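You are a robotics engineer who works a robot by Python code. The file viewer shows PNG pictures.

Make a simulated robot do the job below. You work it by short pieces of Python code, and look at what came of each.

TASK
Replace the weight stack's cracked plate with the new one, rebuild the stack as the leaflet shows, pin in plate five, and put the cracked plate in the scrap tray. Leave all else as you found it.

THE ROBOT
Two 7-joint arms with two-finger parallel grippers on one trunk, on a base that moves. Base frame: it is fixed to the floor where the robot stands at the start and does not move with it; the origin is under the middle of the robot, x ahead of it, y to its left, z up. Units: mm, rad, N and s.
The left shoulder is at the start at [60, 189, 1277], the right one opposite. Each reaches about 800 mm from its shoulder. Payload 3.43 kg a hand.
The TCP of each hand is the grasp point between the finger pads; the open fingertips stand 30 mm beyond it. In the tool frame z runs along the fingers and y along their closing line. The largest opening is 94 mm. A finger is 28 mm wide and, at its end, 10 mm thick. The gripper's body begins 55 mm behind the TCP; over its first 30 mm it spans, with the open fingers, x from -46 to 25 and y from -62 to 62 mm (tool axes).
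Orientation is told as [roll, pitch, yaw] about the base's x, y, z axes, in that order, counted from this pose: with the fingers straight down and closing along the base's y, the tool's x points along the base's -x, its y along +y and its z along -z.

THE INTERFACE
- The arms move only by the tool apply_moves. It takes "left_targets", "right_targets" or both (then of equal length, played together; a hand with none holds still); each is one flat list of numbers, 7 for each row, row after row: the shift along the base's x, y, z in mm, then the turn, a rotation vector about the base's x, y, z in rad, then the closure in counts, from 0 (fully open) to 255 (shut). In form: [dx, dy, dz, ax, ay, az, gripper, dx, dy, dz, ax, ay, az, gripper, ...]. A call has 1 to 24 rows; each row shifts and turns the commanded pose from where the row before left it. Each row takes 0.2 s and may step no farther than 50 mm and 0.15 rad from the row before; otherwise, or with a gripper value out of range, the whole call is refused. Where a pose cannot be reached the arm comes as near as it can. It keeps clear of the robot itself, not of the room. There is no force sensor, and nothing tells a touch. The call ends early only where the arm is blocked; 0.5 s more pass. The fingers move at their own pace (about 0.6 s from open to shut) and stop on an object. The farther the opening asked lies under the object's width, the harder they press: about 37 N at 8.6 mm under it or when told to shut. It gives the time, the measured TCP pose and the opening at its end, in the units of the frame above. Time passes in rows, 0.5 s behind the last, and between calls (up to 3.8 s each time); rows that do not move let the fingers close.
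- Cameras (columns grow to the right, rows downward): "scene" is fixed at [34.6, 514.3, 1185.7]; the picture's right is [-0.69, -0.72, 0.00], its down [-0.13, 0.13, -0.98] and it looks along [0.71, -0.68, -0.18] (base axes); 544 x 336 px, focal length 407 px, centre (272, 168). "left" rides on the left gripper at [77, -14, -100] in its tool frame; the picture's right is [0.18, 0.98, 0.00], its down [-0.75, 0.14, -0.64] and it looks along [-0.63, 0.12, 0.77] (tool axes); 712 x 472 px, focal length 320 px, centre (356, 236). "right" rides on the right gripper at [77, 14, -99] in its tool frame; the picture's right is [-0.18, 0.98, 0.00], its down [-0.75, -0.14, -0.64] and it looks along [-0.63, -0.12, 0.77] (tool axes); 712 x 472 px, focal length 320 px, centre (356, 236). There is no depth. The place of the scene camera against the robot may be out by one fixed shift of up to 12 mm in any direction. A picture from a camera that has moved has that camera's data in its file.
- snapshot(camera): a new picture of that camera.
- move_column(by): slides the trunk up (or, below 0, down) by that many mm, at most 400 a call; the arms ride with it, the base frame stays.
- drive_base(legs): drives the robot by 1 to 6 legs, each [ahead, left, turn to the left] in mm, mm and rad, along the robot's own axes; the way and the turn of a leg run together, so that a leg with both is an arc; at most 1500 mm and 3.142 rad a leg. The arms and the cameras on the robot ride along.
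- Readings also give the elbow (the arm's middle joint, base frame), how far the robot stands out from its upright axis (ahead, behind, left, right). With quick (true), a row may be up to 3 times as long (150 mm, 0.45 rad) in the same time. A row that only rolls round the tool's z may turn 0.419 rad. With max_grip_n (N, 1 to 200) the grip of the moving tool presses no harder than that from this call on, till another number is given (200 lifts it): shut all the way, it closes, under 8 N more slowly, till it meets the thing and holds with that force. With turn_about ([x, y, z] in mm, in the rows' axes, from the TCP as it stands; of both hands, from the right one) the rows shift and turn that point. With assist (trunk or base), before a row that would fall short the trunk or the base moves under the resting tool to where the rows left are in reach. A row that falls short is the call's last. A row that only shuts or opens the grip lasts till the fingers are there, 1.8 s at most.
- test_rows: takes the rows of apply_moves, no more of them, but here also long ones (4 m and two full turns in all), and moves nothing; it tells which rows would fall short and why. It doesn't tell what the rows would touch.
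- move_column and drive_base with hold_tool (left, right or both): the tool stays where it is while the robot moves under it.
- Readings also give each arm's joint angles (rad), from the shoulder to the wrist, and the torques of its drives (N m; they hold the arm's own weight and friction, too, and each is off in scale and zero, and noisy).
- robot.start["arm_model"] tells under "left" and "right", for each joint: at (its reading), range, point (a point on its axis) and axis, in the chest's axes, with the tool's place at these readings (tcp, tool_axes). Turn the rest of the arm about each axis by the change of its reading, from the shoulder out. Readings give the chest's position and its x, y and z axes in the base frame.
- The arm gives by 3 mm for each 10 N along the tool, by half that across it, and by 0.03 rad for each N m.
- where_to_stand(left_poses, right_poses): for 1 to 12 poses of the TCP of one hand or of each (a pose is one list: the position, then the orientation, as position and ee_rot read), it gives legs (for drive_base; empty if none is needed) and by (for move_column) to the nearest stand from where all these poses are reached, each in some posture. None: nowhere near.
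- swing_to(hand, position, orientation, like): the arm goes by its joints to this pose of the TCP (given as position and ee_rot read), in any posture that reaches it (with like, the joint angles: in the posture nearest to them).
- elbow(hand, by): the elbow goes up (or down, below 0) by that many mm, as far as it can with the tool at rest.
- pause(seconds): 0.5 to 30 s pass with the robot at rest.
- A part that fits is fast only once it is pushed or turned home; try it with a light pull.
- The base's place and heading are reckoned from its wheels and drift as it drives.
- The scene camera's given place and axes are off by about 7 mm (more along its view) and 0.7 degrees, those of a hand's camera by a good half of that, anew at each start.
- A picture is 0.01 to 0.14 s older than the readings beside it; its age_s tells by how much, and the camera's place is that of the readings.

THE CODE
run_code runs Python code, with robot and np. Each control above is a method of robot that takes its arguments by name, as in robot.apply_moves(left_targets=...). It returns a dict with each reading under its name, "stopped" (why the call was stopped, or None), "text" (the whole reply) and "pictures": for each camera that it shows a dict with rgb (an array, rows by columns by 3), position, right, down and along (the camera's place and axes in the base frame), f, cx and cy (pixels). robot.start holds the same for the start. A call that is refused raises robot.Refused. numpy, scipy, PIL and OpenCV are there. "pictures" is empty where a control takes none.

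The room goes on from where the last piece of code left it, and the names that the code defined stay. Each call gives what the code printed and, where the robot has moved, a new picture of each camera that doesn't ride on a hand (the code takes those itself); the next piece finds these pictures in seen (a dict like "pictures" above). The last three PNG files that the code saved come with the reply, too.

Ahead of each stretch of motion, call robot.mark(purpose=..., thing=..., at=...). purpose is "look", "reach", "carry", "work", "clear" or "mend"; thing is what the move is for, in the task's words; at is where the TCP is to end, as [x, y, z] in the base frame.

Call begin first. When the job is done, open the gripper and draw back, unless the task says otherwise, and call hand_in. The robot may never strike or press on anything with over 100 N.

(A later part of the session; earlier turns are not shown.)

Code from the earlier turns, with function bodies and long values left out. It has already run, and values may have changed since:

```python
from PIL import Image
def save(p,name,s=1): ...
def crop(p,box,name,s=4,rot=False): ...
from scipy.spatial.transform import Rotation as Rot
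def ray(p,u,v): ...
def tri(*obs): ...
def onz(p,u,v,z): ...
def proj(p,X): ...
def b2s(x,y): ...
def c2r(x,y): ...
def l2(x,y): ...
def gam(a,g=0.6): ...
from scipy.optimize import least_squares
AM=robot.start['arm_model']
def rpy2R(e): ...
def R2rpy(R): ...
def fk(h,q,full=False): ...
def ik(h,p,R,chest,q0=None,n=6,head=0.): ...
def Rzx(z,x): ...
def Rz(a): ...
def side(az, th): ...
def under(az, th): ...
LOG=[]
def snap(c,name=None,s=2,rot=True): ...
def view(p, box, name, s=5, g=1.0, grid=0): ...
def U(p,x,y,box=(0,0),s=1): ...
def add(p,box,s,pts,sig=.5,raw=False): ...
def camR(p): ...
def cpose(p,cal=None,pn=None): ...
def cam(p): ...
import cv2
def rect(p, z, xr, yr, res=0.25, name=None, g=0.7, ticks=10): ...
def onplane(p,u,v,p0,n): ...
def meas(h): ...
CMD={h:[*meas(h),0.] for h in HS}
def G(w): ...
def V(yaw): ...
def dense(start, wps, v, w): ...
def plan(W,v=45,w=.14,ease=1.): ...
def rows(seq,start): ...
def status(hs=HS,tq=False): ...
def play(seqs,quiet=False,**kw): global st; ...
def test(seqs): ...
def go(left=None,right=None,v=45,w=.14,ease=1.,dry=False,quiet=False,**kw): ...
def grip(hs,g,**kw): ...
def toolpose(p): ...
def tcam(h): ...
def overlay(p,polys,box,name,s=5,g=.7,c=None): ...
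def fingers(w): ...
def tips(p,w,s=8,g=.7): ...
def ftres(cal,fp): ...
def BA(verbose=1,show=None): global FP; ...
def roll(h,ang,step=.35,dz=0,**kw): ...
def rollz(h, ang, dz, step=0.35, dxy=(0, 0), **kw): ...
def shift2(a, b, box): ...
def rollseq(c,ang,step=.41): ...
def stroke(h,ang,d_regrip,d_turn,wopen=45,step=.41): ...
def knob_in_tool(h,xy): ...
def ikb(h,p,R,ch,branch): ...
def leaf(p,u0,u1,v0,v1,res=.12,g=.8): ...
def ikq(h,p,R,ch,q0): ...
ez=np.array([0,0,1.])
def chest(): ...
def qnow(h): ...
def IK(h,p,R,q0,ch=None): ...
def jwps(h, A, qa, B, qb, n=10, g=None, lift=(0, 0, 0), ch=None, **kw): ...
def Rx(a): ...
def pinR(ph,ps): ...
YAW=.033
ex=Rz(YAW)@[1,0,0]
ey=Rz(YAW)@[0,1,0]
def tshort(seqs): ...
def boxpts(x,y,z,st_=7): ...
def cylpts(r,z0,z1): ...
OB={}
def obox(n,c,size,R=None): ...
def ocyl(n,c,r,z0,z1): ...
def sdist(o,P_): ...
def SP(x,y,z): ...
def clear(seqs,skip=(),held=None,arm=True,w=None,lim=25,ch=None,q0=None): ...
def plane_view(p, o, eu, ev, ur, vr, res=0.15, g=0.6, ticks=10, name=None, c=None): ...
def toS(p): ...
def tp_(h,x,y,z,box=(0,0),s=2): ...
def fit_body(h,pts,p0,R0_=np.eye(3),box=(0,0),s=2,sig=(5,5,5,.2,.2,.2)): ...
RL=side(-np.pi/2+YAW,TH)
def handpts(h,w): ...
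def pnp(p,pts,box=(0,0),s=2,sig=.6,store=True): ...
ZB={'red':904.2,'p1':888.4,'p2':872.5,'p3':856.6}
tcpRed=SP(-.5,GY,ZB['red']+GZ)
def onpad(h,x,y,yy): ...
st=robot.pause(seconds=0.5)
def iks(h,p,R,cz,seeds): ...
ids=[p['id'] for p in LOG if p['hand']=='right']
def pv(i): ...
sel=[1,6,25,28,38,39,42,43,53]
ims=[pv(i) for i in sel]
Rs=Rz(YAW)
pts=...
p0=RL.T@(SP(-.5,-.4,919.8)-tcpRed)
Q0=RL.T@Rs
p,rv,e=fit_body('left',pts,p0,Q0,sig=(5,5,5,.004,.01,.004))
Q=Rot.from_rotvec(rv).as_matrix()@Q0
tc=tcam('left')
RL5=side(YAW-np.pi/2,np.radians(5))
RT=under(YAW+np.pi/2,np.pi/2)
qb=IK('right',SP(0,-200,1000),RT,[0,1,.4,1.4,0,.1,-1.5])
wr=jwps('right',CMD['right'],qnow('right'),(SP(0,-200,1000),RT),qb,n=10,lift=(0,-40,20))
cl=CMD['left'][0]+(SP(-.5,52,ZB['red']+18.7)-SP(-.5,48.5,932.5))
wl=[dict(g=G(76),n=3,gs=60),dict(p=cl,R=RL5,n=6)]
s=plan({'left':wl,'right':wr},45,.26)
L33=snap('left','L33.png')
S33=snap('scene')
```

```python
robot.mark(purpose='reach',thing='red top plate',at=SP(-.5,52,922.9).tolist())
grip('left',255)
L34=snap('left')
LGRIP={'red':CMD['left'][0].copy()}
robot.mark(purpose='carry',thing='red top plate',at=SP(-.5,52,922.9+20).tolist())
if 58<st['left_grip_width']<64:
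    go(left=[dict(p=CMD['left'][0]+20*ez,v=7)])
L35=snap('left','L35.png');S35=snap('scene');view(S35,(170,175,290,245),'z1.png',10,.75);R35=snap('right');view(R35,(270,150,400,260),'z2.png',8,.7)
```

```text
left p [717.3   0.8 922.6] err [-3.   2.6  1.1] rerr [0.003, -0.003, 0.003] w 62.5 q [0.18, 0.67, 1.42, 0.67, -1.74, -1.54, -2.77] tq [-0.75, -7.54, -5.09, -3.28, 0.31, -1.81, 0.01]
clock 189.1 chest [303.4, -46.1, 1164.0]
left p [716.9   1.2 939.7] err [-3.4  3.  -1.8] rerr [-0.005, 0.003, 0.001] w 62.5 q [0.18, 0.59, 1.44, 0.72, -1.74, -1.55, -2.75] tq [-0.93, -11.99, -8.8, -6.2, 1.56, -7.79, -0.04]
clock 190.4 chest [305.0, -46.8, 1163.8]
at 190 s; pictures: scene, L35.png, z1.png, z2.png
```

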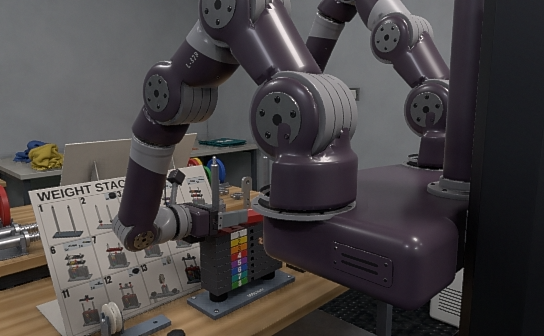

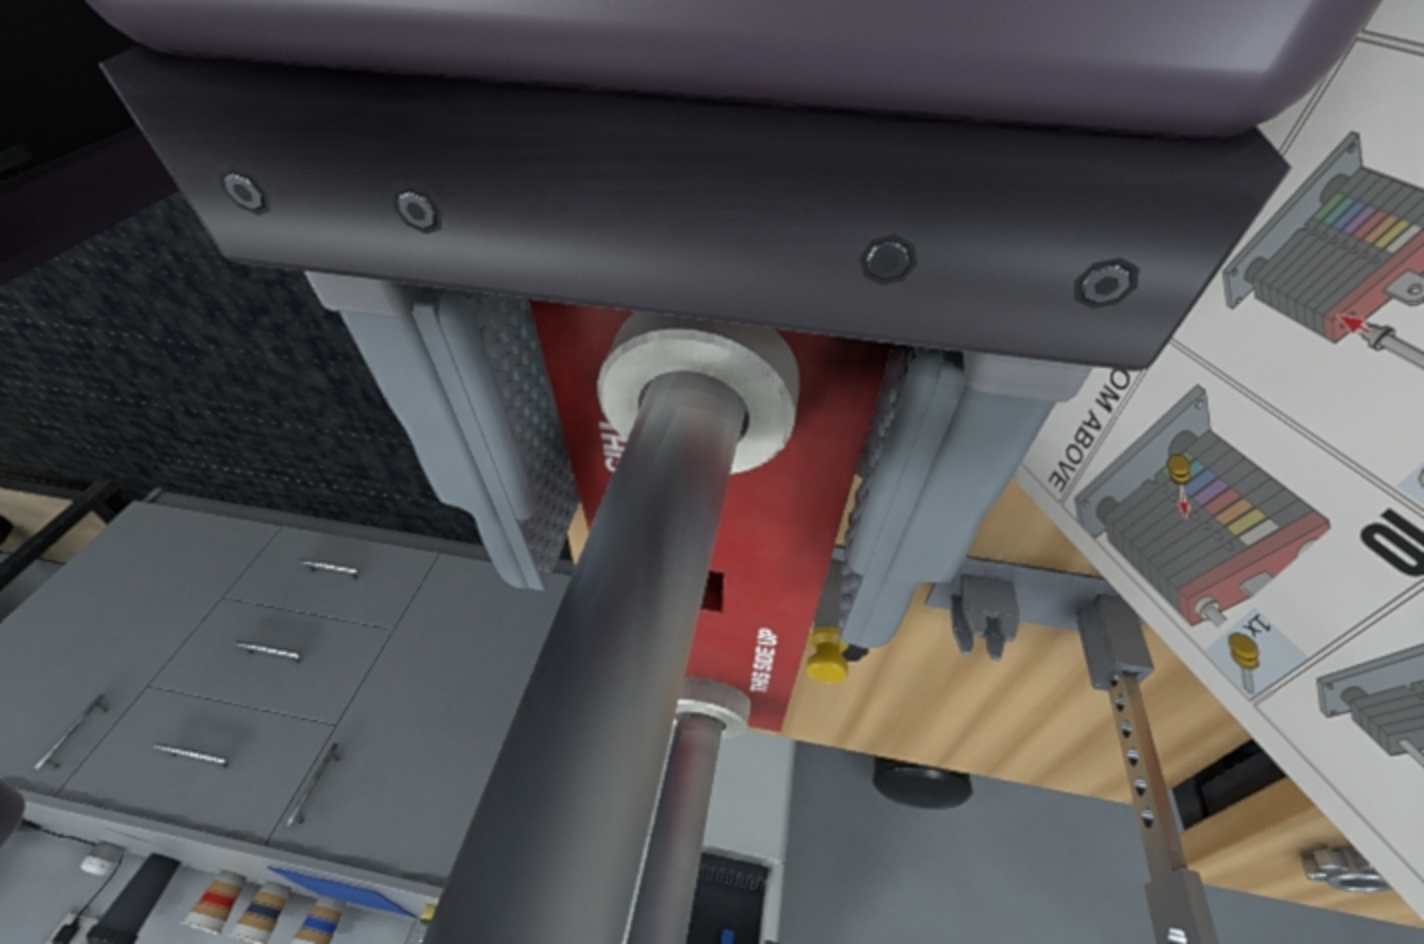

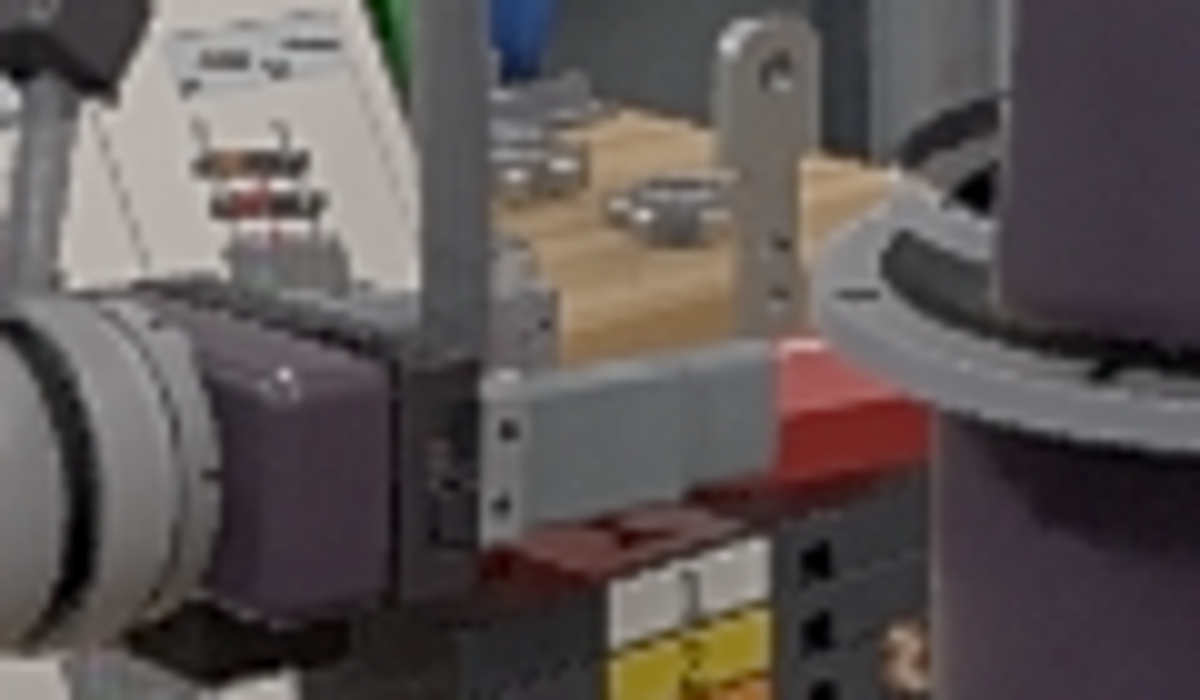

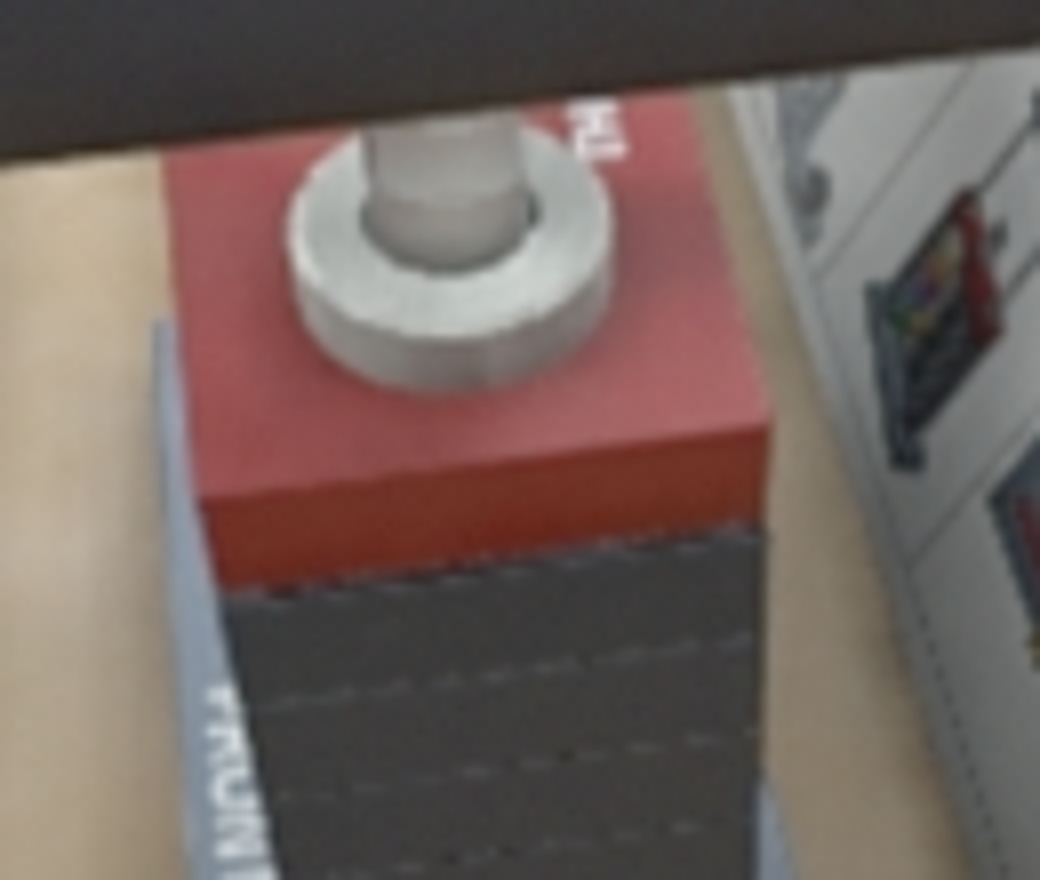

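```python
THL=np.radians(45);THR=np.radians(50)
RLb=side(YAW-np.pi/2,THL);RRb=under(YAW+np.pi/2,THR)
YL,YR=92,90
ZL=14*np.cos(THL)+30*np.sin(THL)+4.0;ZR=14*np.cos(THR)+30*np.sin(THR)+4.0;print(ZL,ZR)
def two(c):  # c: plate's bottom centre -> actual TCPs
    c=np.array(c,float);return {'left':c+YL*ey+ZL*ez,'right':c-YR*ey+ZR*ez}
for cz in (1165,1220,1280):
    print('chest',cz)
    for nm,c in (('p3',SP(0,0,857)),('top',SP(0,0,1080)),('topfront',SP(-99,0,1080)),('pile',SP(-99,0,740)),('C',np.array([625,-380,740.]))):
        t=two(c)
        print(' ',nm,iks('left',t['left'],RLb,cz,{'L':[0,.6,1,1,-2,-.9,-2.5]}),'||',iks('right',t['right'],RRb,cz,{'R':[0,.6,.3,1.7,1.2,.6,-2.4]}))
```

```text
35.11269837220809 35.98035982918089
chest 1165
  p3 L e0 [0.12, 0.41, 1.16, 1.2, -1.99, -0.88, -2.66] || R e0 [0.1, 0.75, 0.46, 1.69, 1.18, 0.76, -2.8]
  top L e0 [0.12, -0.07, 0.86, 1.5, -2.26, -1.14, -2.17] || R e17 [0.08, 0.47, -0.22, 2.17, 0.86, 0.94, -2.26]
  topfront L e0 [0.16, -0.29, 0.74, 2.0, -2.21, -1.06, -2.33] || R e6 [0.14, 0.26, -0.22, 2.5, 0.88, 0.94, -2.4]
  pile L e2 [0.16, 0.53, 1.64, 0.87, -1.81, -0.8, -2.98] || R e0 [0.15, 0.53, 1.52, 0.98, 1.26, 0.72, -2.98]
  C L e0 [-0.84, 0.89, 1.22, 0.61, -1.14, -0.52, -2.6] || R e11 [0.93, 1.52, -0.22, 1.5, 0.46, 0.94, -2.92]
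chest 1220
  p3 L e0 [0.12, 0.6, 1.18, 1.05, -1.94, -0.86, -2.73] || R e0 [0.1, 0.9, 0.5, 1.57, 1.25, 0.74, -2.89]
  top L e0 [0.12, 0.01, 0.93, 1.49, -2.19, -1.05, -2.3] || R e0 [0.1, 0.53, -0.02, 2.04, 0.91, 0.94, -2.39]
  topfront L e0 [0.16, -0.26, 0.94, 1.93, -2.13, -0.97, -2.48] || R e0 [0.15, 0.14, 0.32, 2.25, 0.98, 0.87, -2.57]
  pile L e1 [0.16, 0.81, 1.64, 0.58, -1.81, -0.81, -2.98] || R e0 [0.15, 0.79, 1.53, 0.71, 1.26, 0.72, -2.98]
  C L e0 [-0.84, 1.16, 1.09, 0.49, -1.1, -0.53, -2.63] || R e12 [0.93, 1.69, -0.22, 1.33, 0.46, 0.94, -2.92]
chest 1280
  p3 L e0 [0.12, 0.84, 1.15, 0.89, -1.9, -0.84, -2.79] || R e0 [0.1, 1.09, 0.51, 1.41, 1.29, 0.72, -2.95]
  top L e0 [0.12, 0.13, 1.02, 1.43, -2.12, -0.97, -2.45] || R e0 [0.1, 0.5, 0.33, 1.86, 1.0, 0.86, -2.53]
  topfront L e0 [0.16, -0.14, 1.09, 1.83, -2.01, -0.89, -2.68] || R e0 [0.15, 0.26, 0.48, 2.17, 1.14, 0.77, -2.81]
  pile L e0 [0.16, 1.17, 1.49, 0.36, -1.81, -0.81, -2.98] || R e0 [0.15, 1.13, 1.41, 0.5, 1.26, 0.72, -2.98]
  C L e0 [-0.84, 1.49, 0.87, 0.37, -1.11, -0.53, -2.62] || R e17 [0.93, 1.88, -0.22, 1.12, 0.46, 0.94, -2.91]
at 190 s; pictures: none, as the robot has not moved
```

```python
def ikm(h,p,R,cz,q0):
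    m=AM[h];lo,hi=np.array(m['range']).T;ch=np.array([303,-46.5,cz]);pl=np.array(p)-ch
    def f(q):
        P_,Rt=fk(h,q);mg=np.minimum(q-lo,hi-q)
        return np.r_[P_-pl,200*Rot.from_matrix(Rt@R.T).as_rotvec(),1.0*np.exp(-mg/.15)]
    s=least_squares(f,np.clip(q0,lo+.01,hi-.01),bounds=(lo,hi),max_nfev=100);q=s.x
    return 'e%.0f m%.2f %s'%(np.linalg.norm(s.fun[:6]),np.minimum(q-lo,hi-q).min(),np.round(q,2).tolist())
QL=np.array([0,.6,1,1,-2,-.9,-2.5]);QR=np.array([0,.6,.3,1.7,-2,-.7,.5])
RLu=under(YAW-np.pi/2,THR)
for cz in (1165,1240,1280):
    print('chest',cz)
    for nm,c in (('p3',SP(0,0,857)),('top',SP(0,0,1080)),('topfront',SP(-99,-60,1080)),('pile0',SP(-99,0,740)),('pile60',SP(-99,-60,740)),('pile120',SP(-99,-120,740))):
        t=two(c)
        print(' ',nm,'Ls',ikm('left',t['left'],RLb,cz,QL),'Lu',ikm('left',t['left'],RLu,cz,QL+[0,0,0,0,0,0,3]),'|| R',ikm('right',t['right'],RRb,cz,QR))
    for nm,c in (('pile',SP(-99,-60,830)),('B',(722,-321,774)),('C',(650,-450,774))):
        print(' ',nm,ikm('right',c,under(YAW+np.pi/2,np.radians(72)),cz,QR))
```

```text
chest 1165
  p3 Ls e0 m0.37 [0.12, 0.38, 1.22, 1.15, -2.01, -0.89, -2.63] Lu e0 m0.83 [0.09, 0.54, 0.83, 1.5, -1.93, -0.76, 0.41] || R e0 m0.88 [0.1, 0.72, 0.52, 1.65, -1.98, -0.77, 0.36]
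  top Ls e0 m0.58 [0.12, 0.27, 0.23, 1.93, -2.2, -1.06, -2.29] Lu e0 m0.57 [0.08, 0.26, 0.2, 1.93, -2.28, -1.0, 0.94] || R e0 m0.53 [0.1, 0.29, 0.21, 1.86, -2.33, -1.07, 0.92]
  topfront Ls e0 m0.29 [-0.08, -0.02, 0.31, 2.27, -2.0, -0.88, -2.35] Lu e0 m0.29 [-0.13, -0.02, 0.26, 2.27, -2.09, -0.82, 0.92] || R e0 m0.39 [0.36, 0.07, 0.23, 2.18, -2.41, -1.1, 0.69]
  pile0 Ls e0 m0.00 [0.16, 0.52, 1.64, 0.88, -1.79, -0.8, -3.0] Lu e0 m0.82 [0.11, 0.9, 0.83, 1.62, -1.39, -0.71, -0.33] || R e0 m0.90 [0.15, 0.97, 0.7, 1.66, -1.53, -0.68, -0.3]
  pile60 Ls e0 m0.00 [-0.08, 0.53, 1.64, 0.88, -1.56, -0.78, -3.0] Lu e0 m0.82 [-0.13, 0.9, 0.83, 1.61, -1.19, -0.75, -0.29] || R e0 m0.94 [0.36, 0.99, 0.67, 1.62, -1.81, -0.66, -0.2]
  pile120 Ls e0 m0.04 [-0.31, 0.56, 1.59, 0.86, -1.36, -0.75, -2.97] Lu e0 m0.82 [-0.35, 0.9, 0.83, 1.55, -1.04, -0.76, -0.19] || R e0 m0.79 [0.54, 1.08, 0.5, 1.64, -2.07, -0.66, -0.1]
  pile e0 m0.75 [-0.21, 0.56, 0.81, 1.81, -1.25, -0.33, -0.15]
  B e0 m0.48 [0.39, 1.18, 0.16, 1.62, -2.38, -0.42, 0.41]
  C e0 m0.21 [0.77, 1.28, -0.02, 1.68, -2.65, -0.48, 0.31]
chest 1240
  p3 Ls e0 m0.31 [0.12, 0.63, 1.3, 0.88, -1.97, -0.87, -2.7] Lu e0 m0.84 [0.09, 0.8, 0.82, 1.36, -1.82, -0.72, 0.26] || R e0 m0.97 [0.1, 0.96, 0.51, 1.52, -1.88, -0.73, 0.22]
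  top Ls e0 m0.53 [0.12, 0.28, 0.55, 1.78, -2.1, -0.96, -2.47] Lu e0 m0.66 [0.08, 0.34, 0.37, 1.89, -2.15, -0.87, 0.73] || R e0 m0.64 [0.1, 0.39, 0.34, 1.84, -2.22, -0.93, 0.73]
  topfront Ls e0 m0.34 [-0.08, 0.03, 0.63, 2.14, -1.8, -0.81, -2.66] Lu e0 m0.37 [-0.13, 0.06, 0.52, 2.19, -1.84, -0.72, 0.57] || R e0 m0.46 [0.36, 0.15, 0.47, 2.1, -2.31, -0.93, 0.49]
  pile0 Ls e0 m0.02 [0.16, 0.93, 1.61, 0.48, -1.81, -0.81, -2.98] Lu e0 m0.81 [0.11, 1.17, 0.85, 1.34, -1.4, -0.71, -0.32] || R e0 m1.06 [0.15, 1.28, 0.6, 1.48, -1.5, -0.69, -0.34]
  pile60 Ls e0 m0.02 [-0.08, 0.93, 1.61, 0.48, -1.57, -0.78, -2.98] Lu e0 m0.82 [-0.13, 1.17, 0.84, 1.33, -1.19, -0.75, -0.29] || R e0 m1.01 [0.36, 1.3, 0.55, 1.45, -1.77, -0.65, -0.25]
  pile120 Ls e0 m0.07 [-0.31, 0.95, 1.57, 0.47, -1.38, -0.75, -2.94] Lu e0 m0.82 [-0.35, 1.17, 0.83, 1.28, -1.04, -0.76, -0.19] || R e0 m0.81 [0.54, 1.35, 0.46, 1.42, -2.06, -0.66, -0.11]
  pile e0 m0.89 [-0.22, 0.88, 0.75, 1.68, -0.96, -0.38, -0.45]
  B e0 m0.52 [0.39, 1.4, 0.18, 1.4, -2.34, -0.4, 0.37]
  C e0 m0.23 [0.77, 1.51, -0.02, 1.47, -2.63, -0.46, 0.29]
chest 1280
  p3 Ls e0 m0.30 [0.12, 0.79, 1.32, 0.71, -1.96, -0.86, -2.7] Lu e0 m0.83 [0.09, 0.93, 0.82, 1.24, -1.79, -0.72, 0.23] || R e0 m0.93 [0.1, 1.11, 0.48, 1.44, -1.84, -0.72, 0.18]
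  top Ls e0 m0.50 [0.12, 0.23, 0.85, 1.57, -2.08, -0.94, -2.51] Lu e0 m0.69 [0.09, 0.38, 0.51, 1.81, -2.08, -0.83, 0.62] || R e0 m0.70 [0.1, 0.45, 0.42, 1.8, -2.16, -0.87, 0.63]
  topfront Ls e0 m0.27 [-0.08, -0.02, 0.93, 1.94, -1.75, -0.79, -2.73] Lu e0 m0.44 [-0.13, 0.13, 0.64, 2.12, -1.7, -0.69, 0.38] || R e0 m0.53 [0.36, 0.22, 0.58, 2.04, -2.23, -0.85, 0.37]
  pile0 Ls e0 m0.07 [0.16, 1.18, 1.55, 0.26, -1.84, -0.82, -2.93] Lu e0 m0.83 [0.11, 1.32, 0.82, 1.18, -1.42, -0.7, -0.29] || R e0 m0.98 [0.15, 1.45, 0.52, 1.37, -1.51, -0.69, -0.32]
  pile60 Ls e0 m0.07 [-0.08, 1.18, 1.55, 0.26, -1.61, -0.78, -2.93] Lu e0 m0.85 [-0.13, 1.33, 0.81, 1.19, -1.21, -0.75, -0.26] || R e0 m0.95 [0.36, 1.46, 0.49, 1.33, -1.79, -0.65, -0.23]
  pile120 Ls e0 m0.11 [-0.31, 1.2, 1.5, 0.26, -1.41, -0.74, -2.89] Lu e0 m0.88 [-0.35, 1.34, 0.78, 1.15, -1.06, -0.75, -0.18] || R e0 m0.78 [0.54, 1.5, 0.42, 1.28, -2.08, -0.67, -0.08]
  pile e0 m0.96 [-0.22, 1.06, 0.67, 1.61, -0.89, -0.4, -0.53]
  B e0 m0.50 [0.39, 1.54, 0.16, 1.27, -2.37, -0.41, 0.4]
  C e0 m0.21 [0.77, 1.64, -0.03, 1.33, -2.65, -0.47, 0.3]
at 190 s; pictures: none, as the robot has not moved
```

```python
RLb=RLu;YL=YR=90;ZL=ZR
RB2={'left':RLb,'right':RRb}
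cRed=SP(-.5,-.4,ZB['red']);t=two(cRed)
pre={h:t[h]-28*RB2[h][:,2] for h in t}
OFF2={'left':np.array([-3,1.5,1.]),'right':np.array([-2.3,-.7,1.])}
qb=IK('right',pre['right'],RRb,[.1,.6,.4,1.8,-2.1,-.85,.55]);print(np.round(qb,2).tolist())
wr=jwps('right',CMD['right'],qnow('right'),(pre['right']-OFF2['right'],RRb),qb,n=10,lift=(0,-25,15),g=G(74))
def Lor(s_,pit): return side(YAW-np.pi/2,np.radians(pit))@Rz(np.pi*s_)
save=list(CMD['left']);CMD['left']=[LGRIP['red'].copy(),RL5,G(76)]
wl=[dict(p=SP(3,125,945),R=Lor(0,20),r=25,w=.2),dict(p=SP(3,150,968),R=Lor(.25,30),r=10,w=.36),dict(p=SP(3,150,978),R=Lor(.5,38),r=10,w=.36),dict(p=SP(3,138,978),R=Lor(.75,45),r=10,w=.36),dict(p=pre['left']-OFF2['left'],R=RLb,g=G(74),w=.3)]
print(Rot.from_matrix(Lor(1,50)@RLb.T).as_rotvec())
s=plan({'left':wl,'right':wr},45,.26);clear(s);CMD['left']=save
s2={'left':[[LGRIP['red'],RL5,G(76)]]+s['left'],'right':[list(CMD['right'])]+s['right']};test(s2)
```

```text
[0.15, 0.58, 0.4, 1.8, -2.12, -0.83, 0.5]
[0. 0. 0.]
left 13 rows; near: {'finger/plates': (4.6, 3), 'finger/rodL': (6.1, 9), 'body/plates': (11.2, 1), 'finger/bushL': (19.1, 2), 'body/bushL': (19.3, 1), 'body/rodL': (24.1, 13)} ik 271.6 [-0.81, 0.47, 0.37, 2.55, -2.84, 0.94, -2.98]
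right 13 rows; near: {'finger/plates': (10.6, 13), 'finger/bushR': (23.8, 13)} ik 0.0 [0.15, 0.87, -0.16, 2.11, -2.08, -0.81, 0.44]
14 rows: left hand would fall short: row 6, 7, 8, 9, 10, 11, 12, 13, 14 (row 6: joint 3, 7 at its end (1 is at the shoulder); short by 11.0 mm and 0.314 rad; another posture of the arm reaches the last pose; with assist the robot looks for a place from which the rows are in reach)
at 190 s; pictures: scene
```

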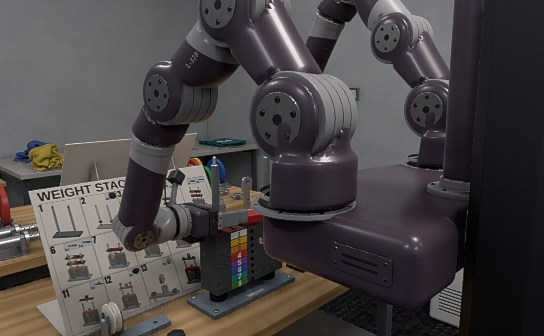

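```python
def Lor(s_,pit): return side(YAW-np.pi/2,np.radians(pit))@Rz(-np.pi*s_)
save=list(CMD['left']);CMD['left']=[LGRIP['red'].copy(),RL5,G(76)]
wl=[dict(p=SP(3,128,945),R=Lor(0,20),r=25,w=.2),dict(p=SP(3,154,968),R=Lor(.25,30),r=10,w=.36),dict(p=SP(3,157,980),R=Lor(.5,38),r=10,w=.36),dict(p=SP(3,144,980),R=Lor(.75,45),r=10,w=.36),dict(p=pre['left']-OFF2['left'],R=RLb,g=G(74),w=.3)]
s=plan({'left':wl,'right':wr},45,.26);clear(s);CMD['left']=save
s2={'left':[[LGRIP['red'],RL5,G(76)]]+s['left'],'right':[list(CMD['right'])]+s['right']};test(s2)
```

```text
left 13 rows; near: {'finger/plates': (6.1, 2), 'body/plates': (11.3, 1), 'finger/rodL': (13.9, 9), 'finger/bushL': (19.2, 2), 'body/bushL': (19.4, 1), 'body/rodL': (24.1, 13)} ik 0.0 [0.13, 0.26, 0.94, 1.48, -2.12, -0.85, 0.63]
right 13 rows; near: {'finger/plates': (10.6, 13), 'finger/bushR': (23.8, 13)} ik 0.0 [0.15, 0.87, -0.16, 2.11, -2.08, -0.81, 0.44]
14 rows: every row is in reach
at 190 s; pictures: scene
```

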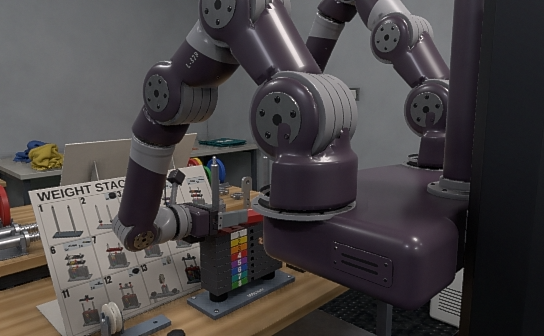

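```python
robot.mark(purpose='mend',thing='red top plate',at=SP(-.5,52,922.9).tolist())
go(left=[dict(p=LGRIP['red']+.5*ez,v=8)])
grip('left',G(76))
L36=snap('left','L36.png');S36=snap('scene');view(S36,(170,175,290,245),'z1.png',10,.75)
```

```text
left p [716.1   1.9 925.4] err [-4.2  3.7  3.4] rerr [-0.018, -0.003, 0.003] w 62.4 q [0.18, 0.69, 1.41, 0.66, -1.73, -1.56, -2.77] tq [-1.68, -7.49, -5.69, -4.14, 0.39, -1.19, -0.08]
clock 191.6 chest [302.9, -47.8, 1164.7]
left p [716.9   0.6 922.5] err [-3.4  2.4  0.5] rerr [0.002, -0.0, 0.001] w 76.4 q [0.18, 0.67, 1.42, 0.67, -1.74, -1.54, -2.77] tq [-0.82, -7.29, -5.19, -3.34, 0.44, -1.56, 0.0]
clock 192.4 chest [302.6, -47.9, 1164.7]
at 192 s; pictures: scene, L36.png, z1.png
```

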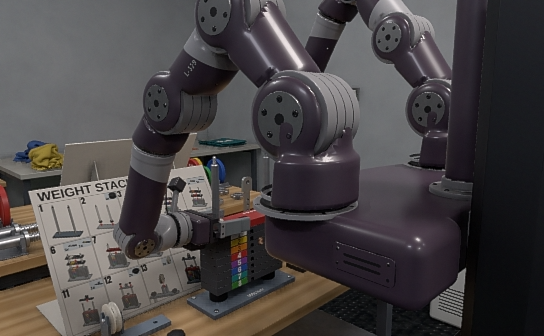

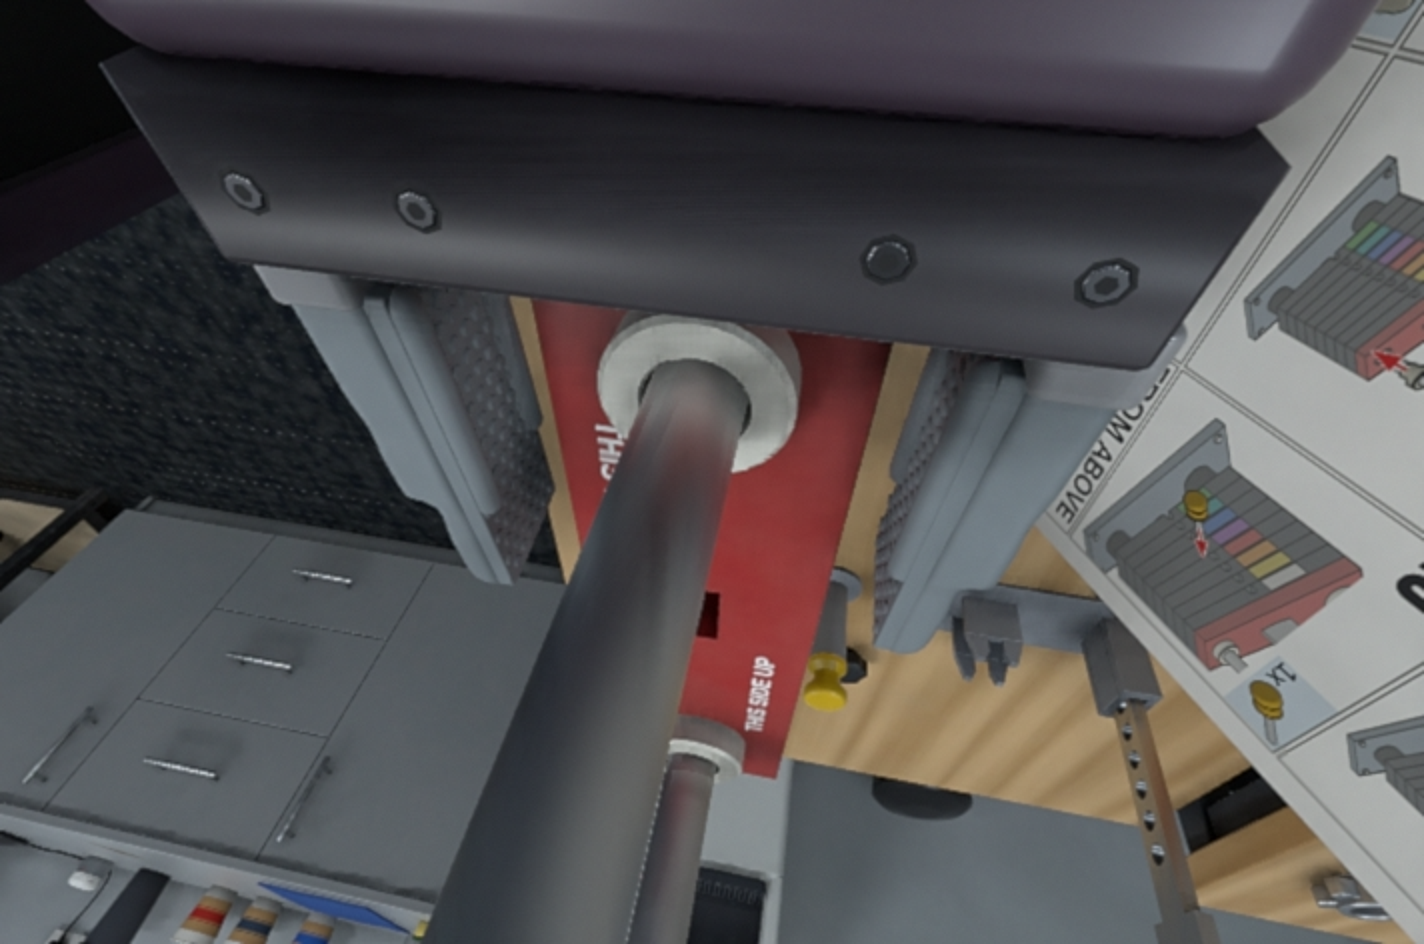

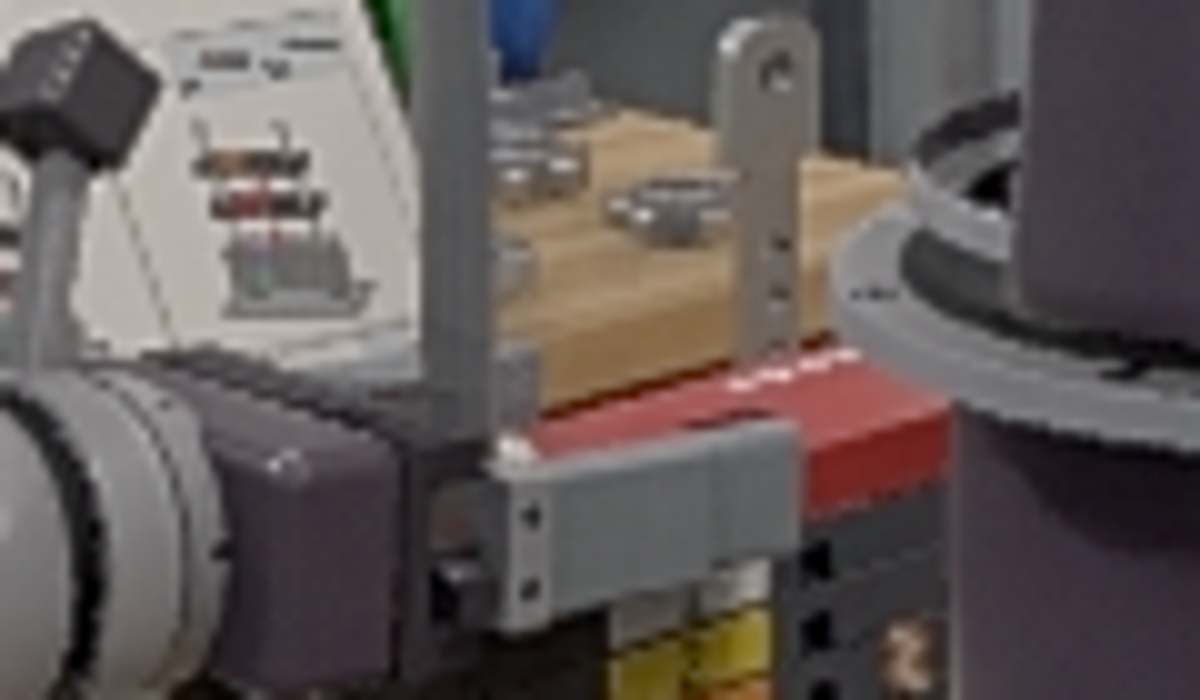

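```python
robot.mark(purpose='reach',thing='red top plate',at=t['left'].tolist())
s=plan({'left':wl,'right':wr},45,.26);play(s,quick=True)
L37=snap('left','L37.png');R37=snap('right','R37.png');S37=snap('scene','S37.png')
for h,p in (('left',L37),('right',R37)): print(toS(toolpose(p)[0]),toS(meas(h)[0]),toS(pre[h]))
```

```text
left p [715.2  55.4 960.9] err [-3.2  0.7  0.3] rerr [0.001, 0.002, 0.004] w 74.2 q [0.13, 0.24, 0.96, 1.47, -2.13, -0.85, 0.63] tq [0.12, -6.81, -6.37, -4.29, 0.3, -0.96, -0.06]
right p [ 721.4 -159.2  961.8] err [-3.4 -0.2  1.2] rerr [0.001, 0.002, 0.006] w 74.1 q [0.15, 0.89, -0.19, 2.13, -2.08, -0.81, 0.43] tq [0.14, -12.98, -4.92, -1.7, 0.34, -0.75, -0.05]
clock 195.4 chest [302.0, -46.7, 1167.7]
[ -0.5 107.2 959.4] [ -0.7 106.8 960.9] [ -0.5 107.6 961.6]
[  -1.9 -109.5  961.4] [  -1.6 -107.9  961.8] [  -0.5 -108.4  961.6]
at 195 s; pictures: scene, L37.png, R37.png, S37.png
```

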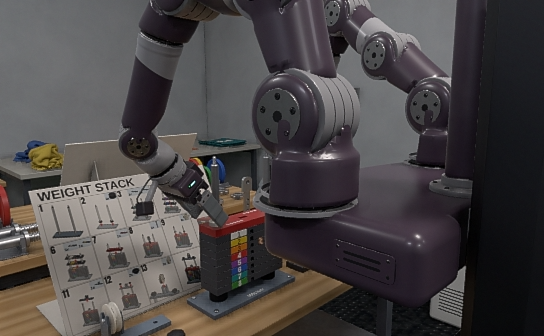

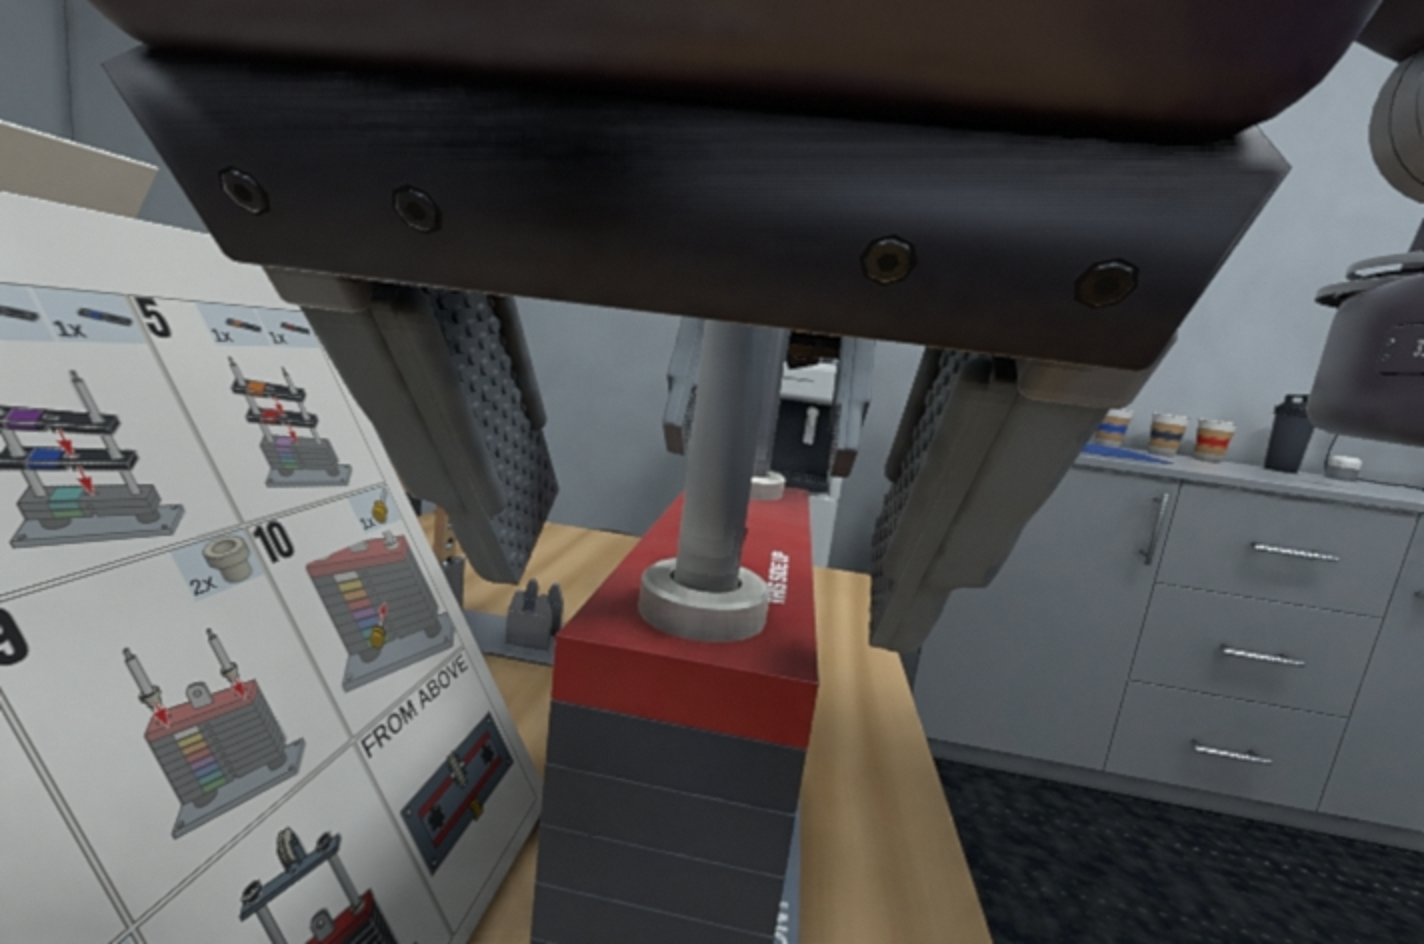

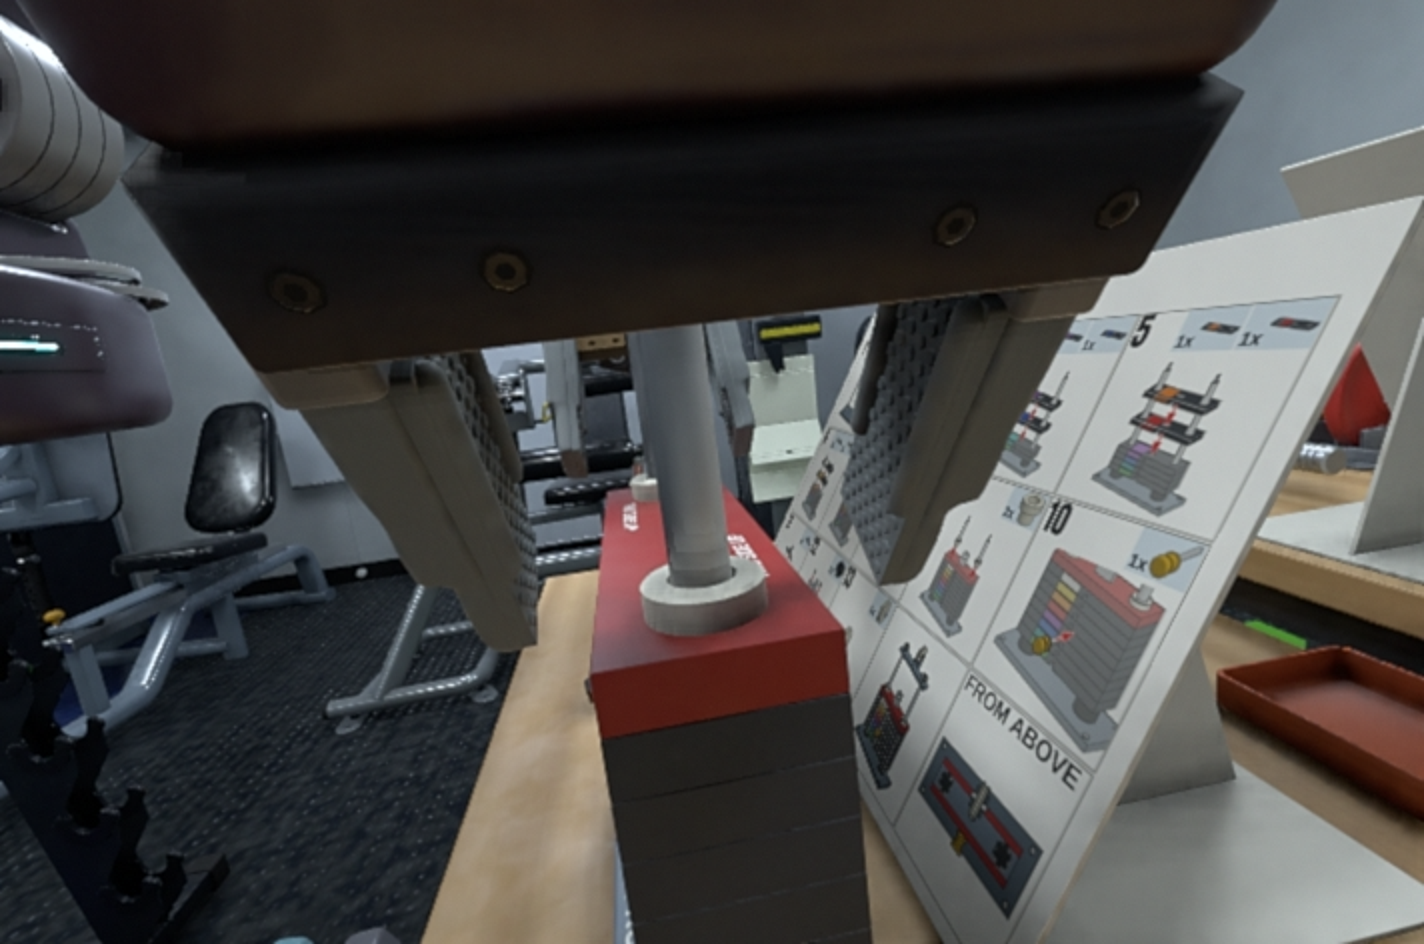

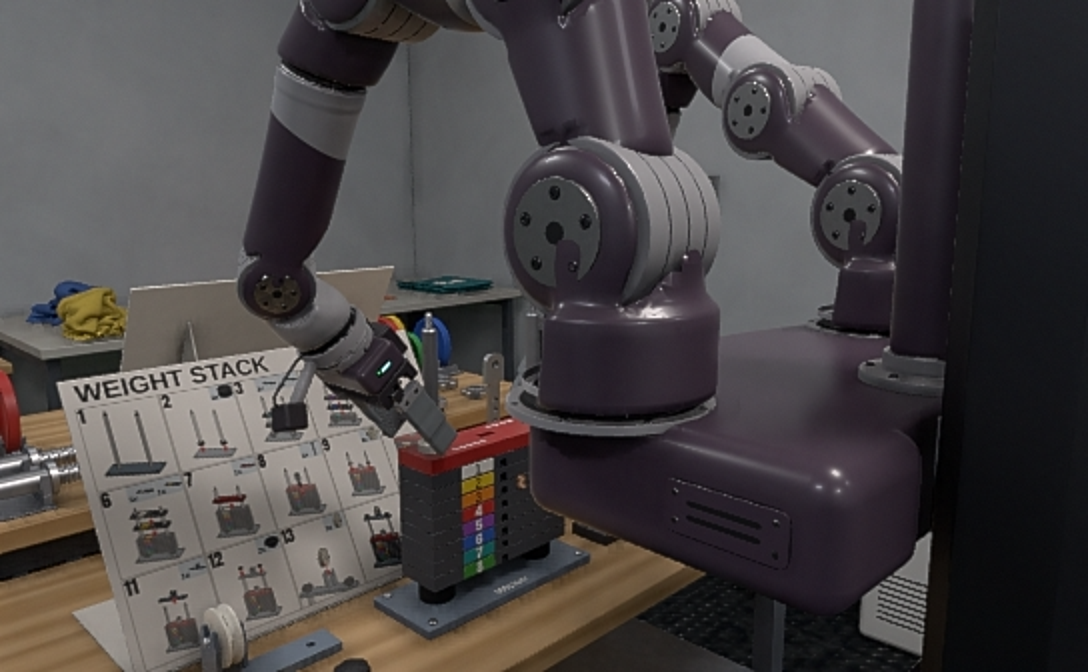

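```python
def inplate(h,pts,cguess,Rtool=None,sig=(8,8,8,.004,.004,.004),box=(0,0),s=2,pr=True):
    # TCP in the plate's frame (origin: bottom centre, stack axes) from corner pixels
    Rt=RB2[h] if Rtool is None else Rtool;Q0=Rt.T@Rs;p0=-Q0@np.array(cguess,float)
    p,rv,e=fit_body(h,pts,p0,Q0,box=box,s=s,sig=sig);Q=Rot.from_rotvec(rv).as_matrix()@Q0;r=-Q.T@p
    if pr: print(h,'tcp in plate',r,'plate turn (stack axes)',np.round(Q0.T@rv,3).tolist(),'res %.1f'%e)
    return r
view(L37,(260,295,430,400),'z1.png',8,.7);view(R37,(280,295,450,400),'z2.png',8,.7);view(S37,(130,140,250,240),'z3.png',9,.7)
inplate('left',[((29,100,15.6),(556,636)),((-29,100,15.6),(818,682)),((29,100,0),(553,701)),((-29,100,0),(809,746)),((-29,-100,15.6),(808,489))],(0,108,57))
inplate('right',[((-29,-100,15.6),(592,673)),((29,-100,15.6),(843,629)),((-29,-100,0),(601,738)),((29,-100,0),(848,694)),((-29,100,15.6),(608,492))],(0,-108,57))
```

```text
left tcp in plate [ -0.1 109.1  57.4] plate turn (stack axes) [-0.004, 0.007, 0.0] res 0.6
right tcp in plate [  -0.9 -112.6   57.8] plate turn (stack axes) [0.002, 0.005, -0.006] res 1.0
at 195 s; pictures: z1.png, z2.png, z3.png
```

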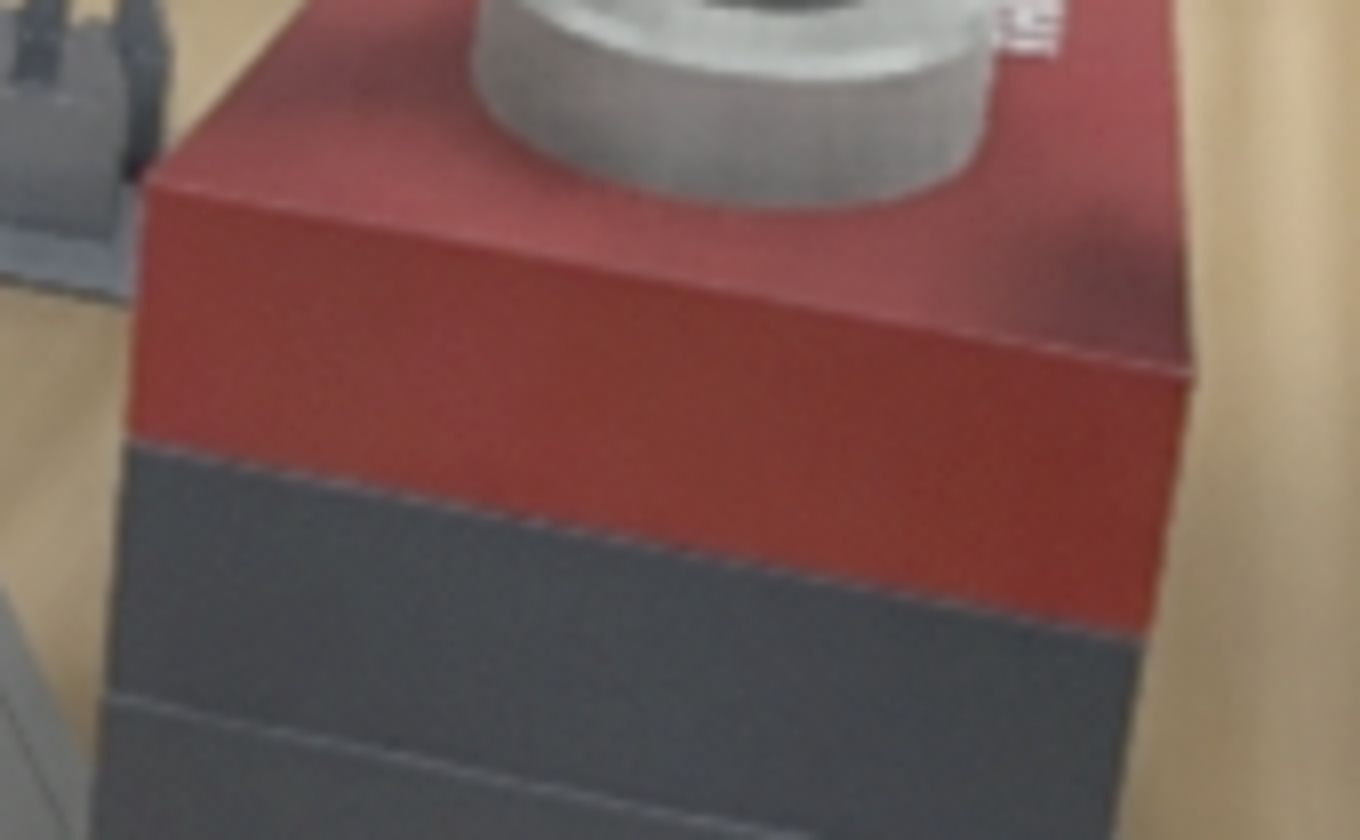

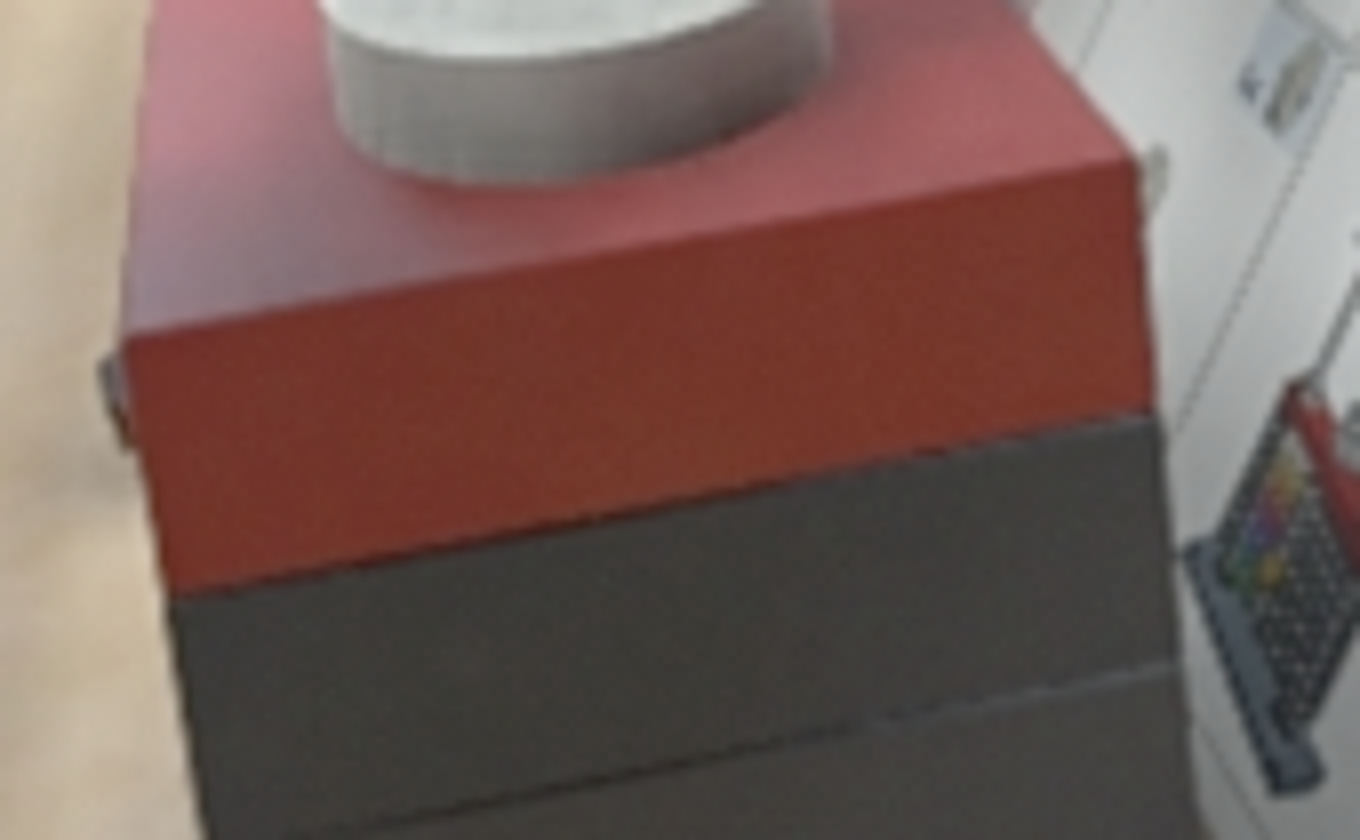

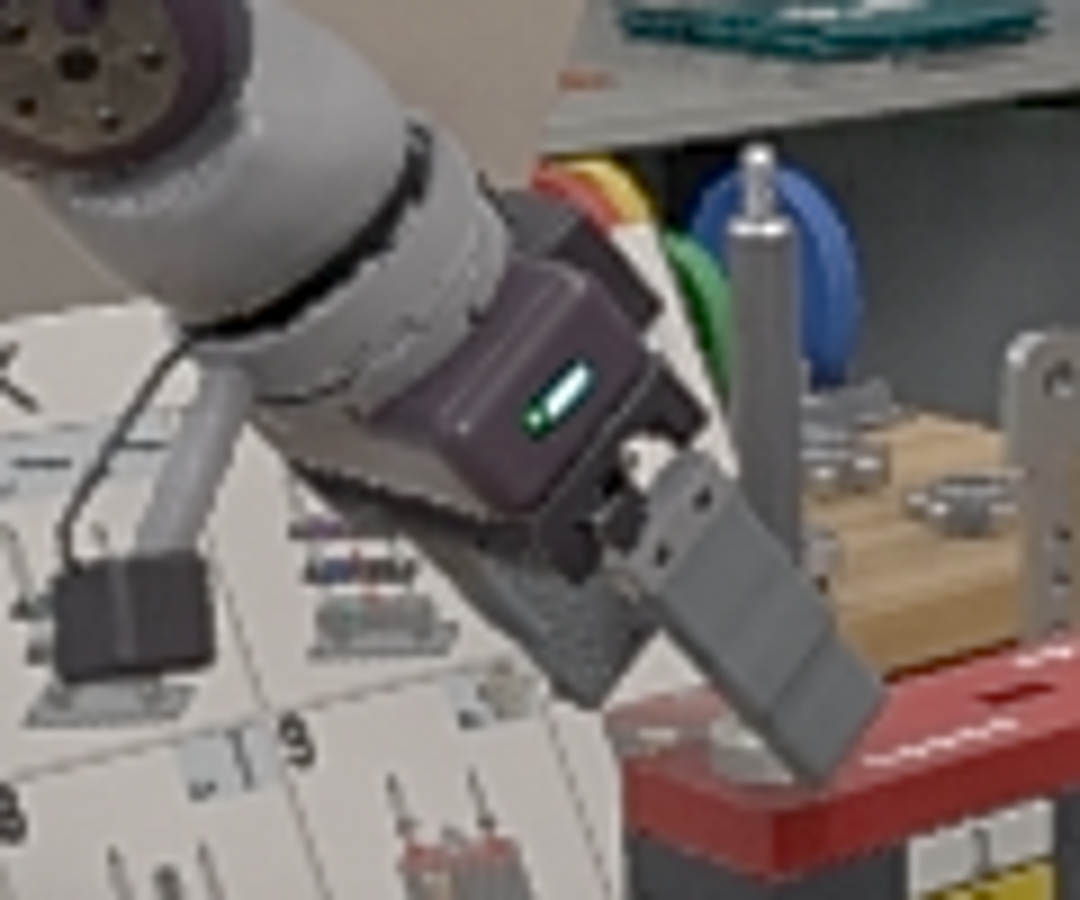

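```python
view(L37,(320,195,440,265),'z1.png',11,.6);view(R37,(270,195,390,265),'z2.png',11,.6)
print(toS(onplane(*U(S37,850,550,(190,195),12),SP(-30,0,0),ex)))
```

```text
[-30.  -27.5 853.8]
at 195 s; pictures: z1.png, z2.png
```

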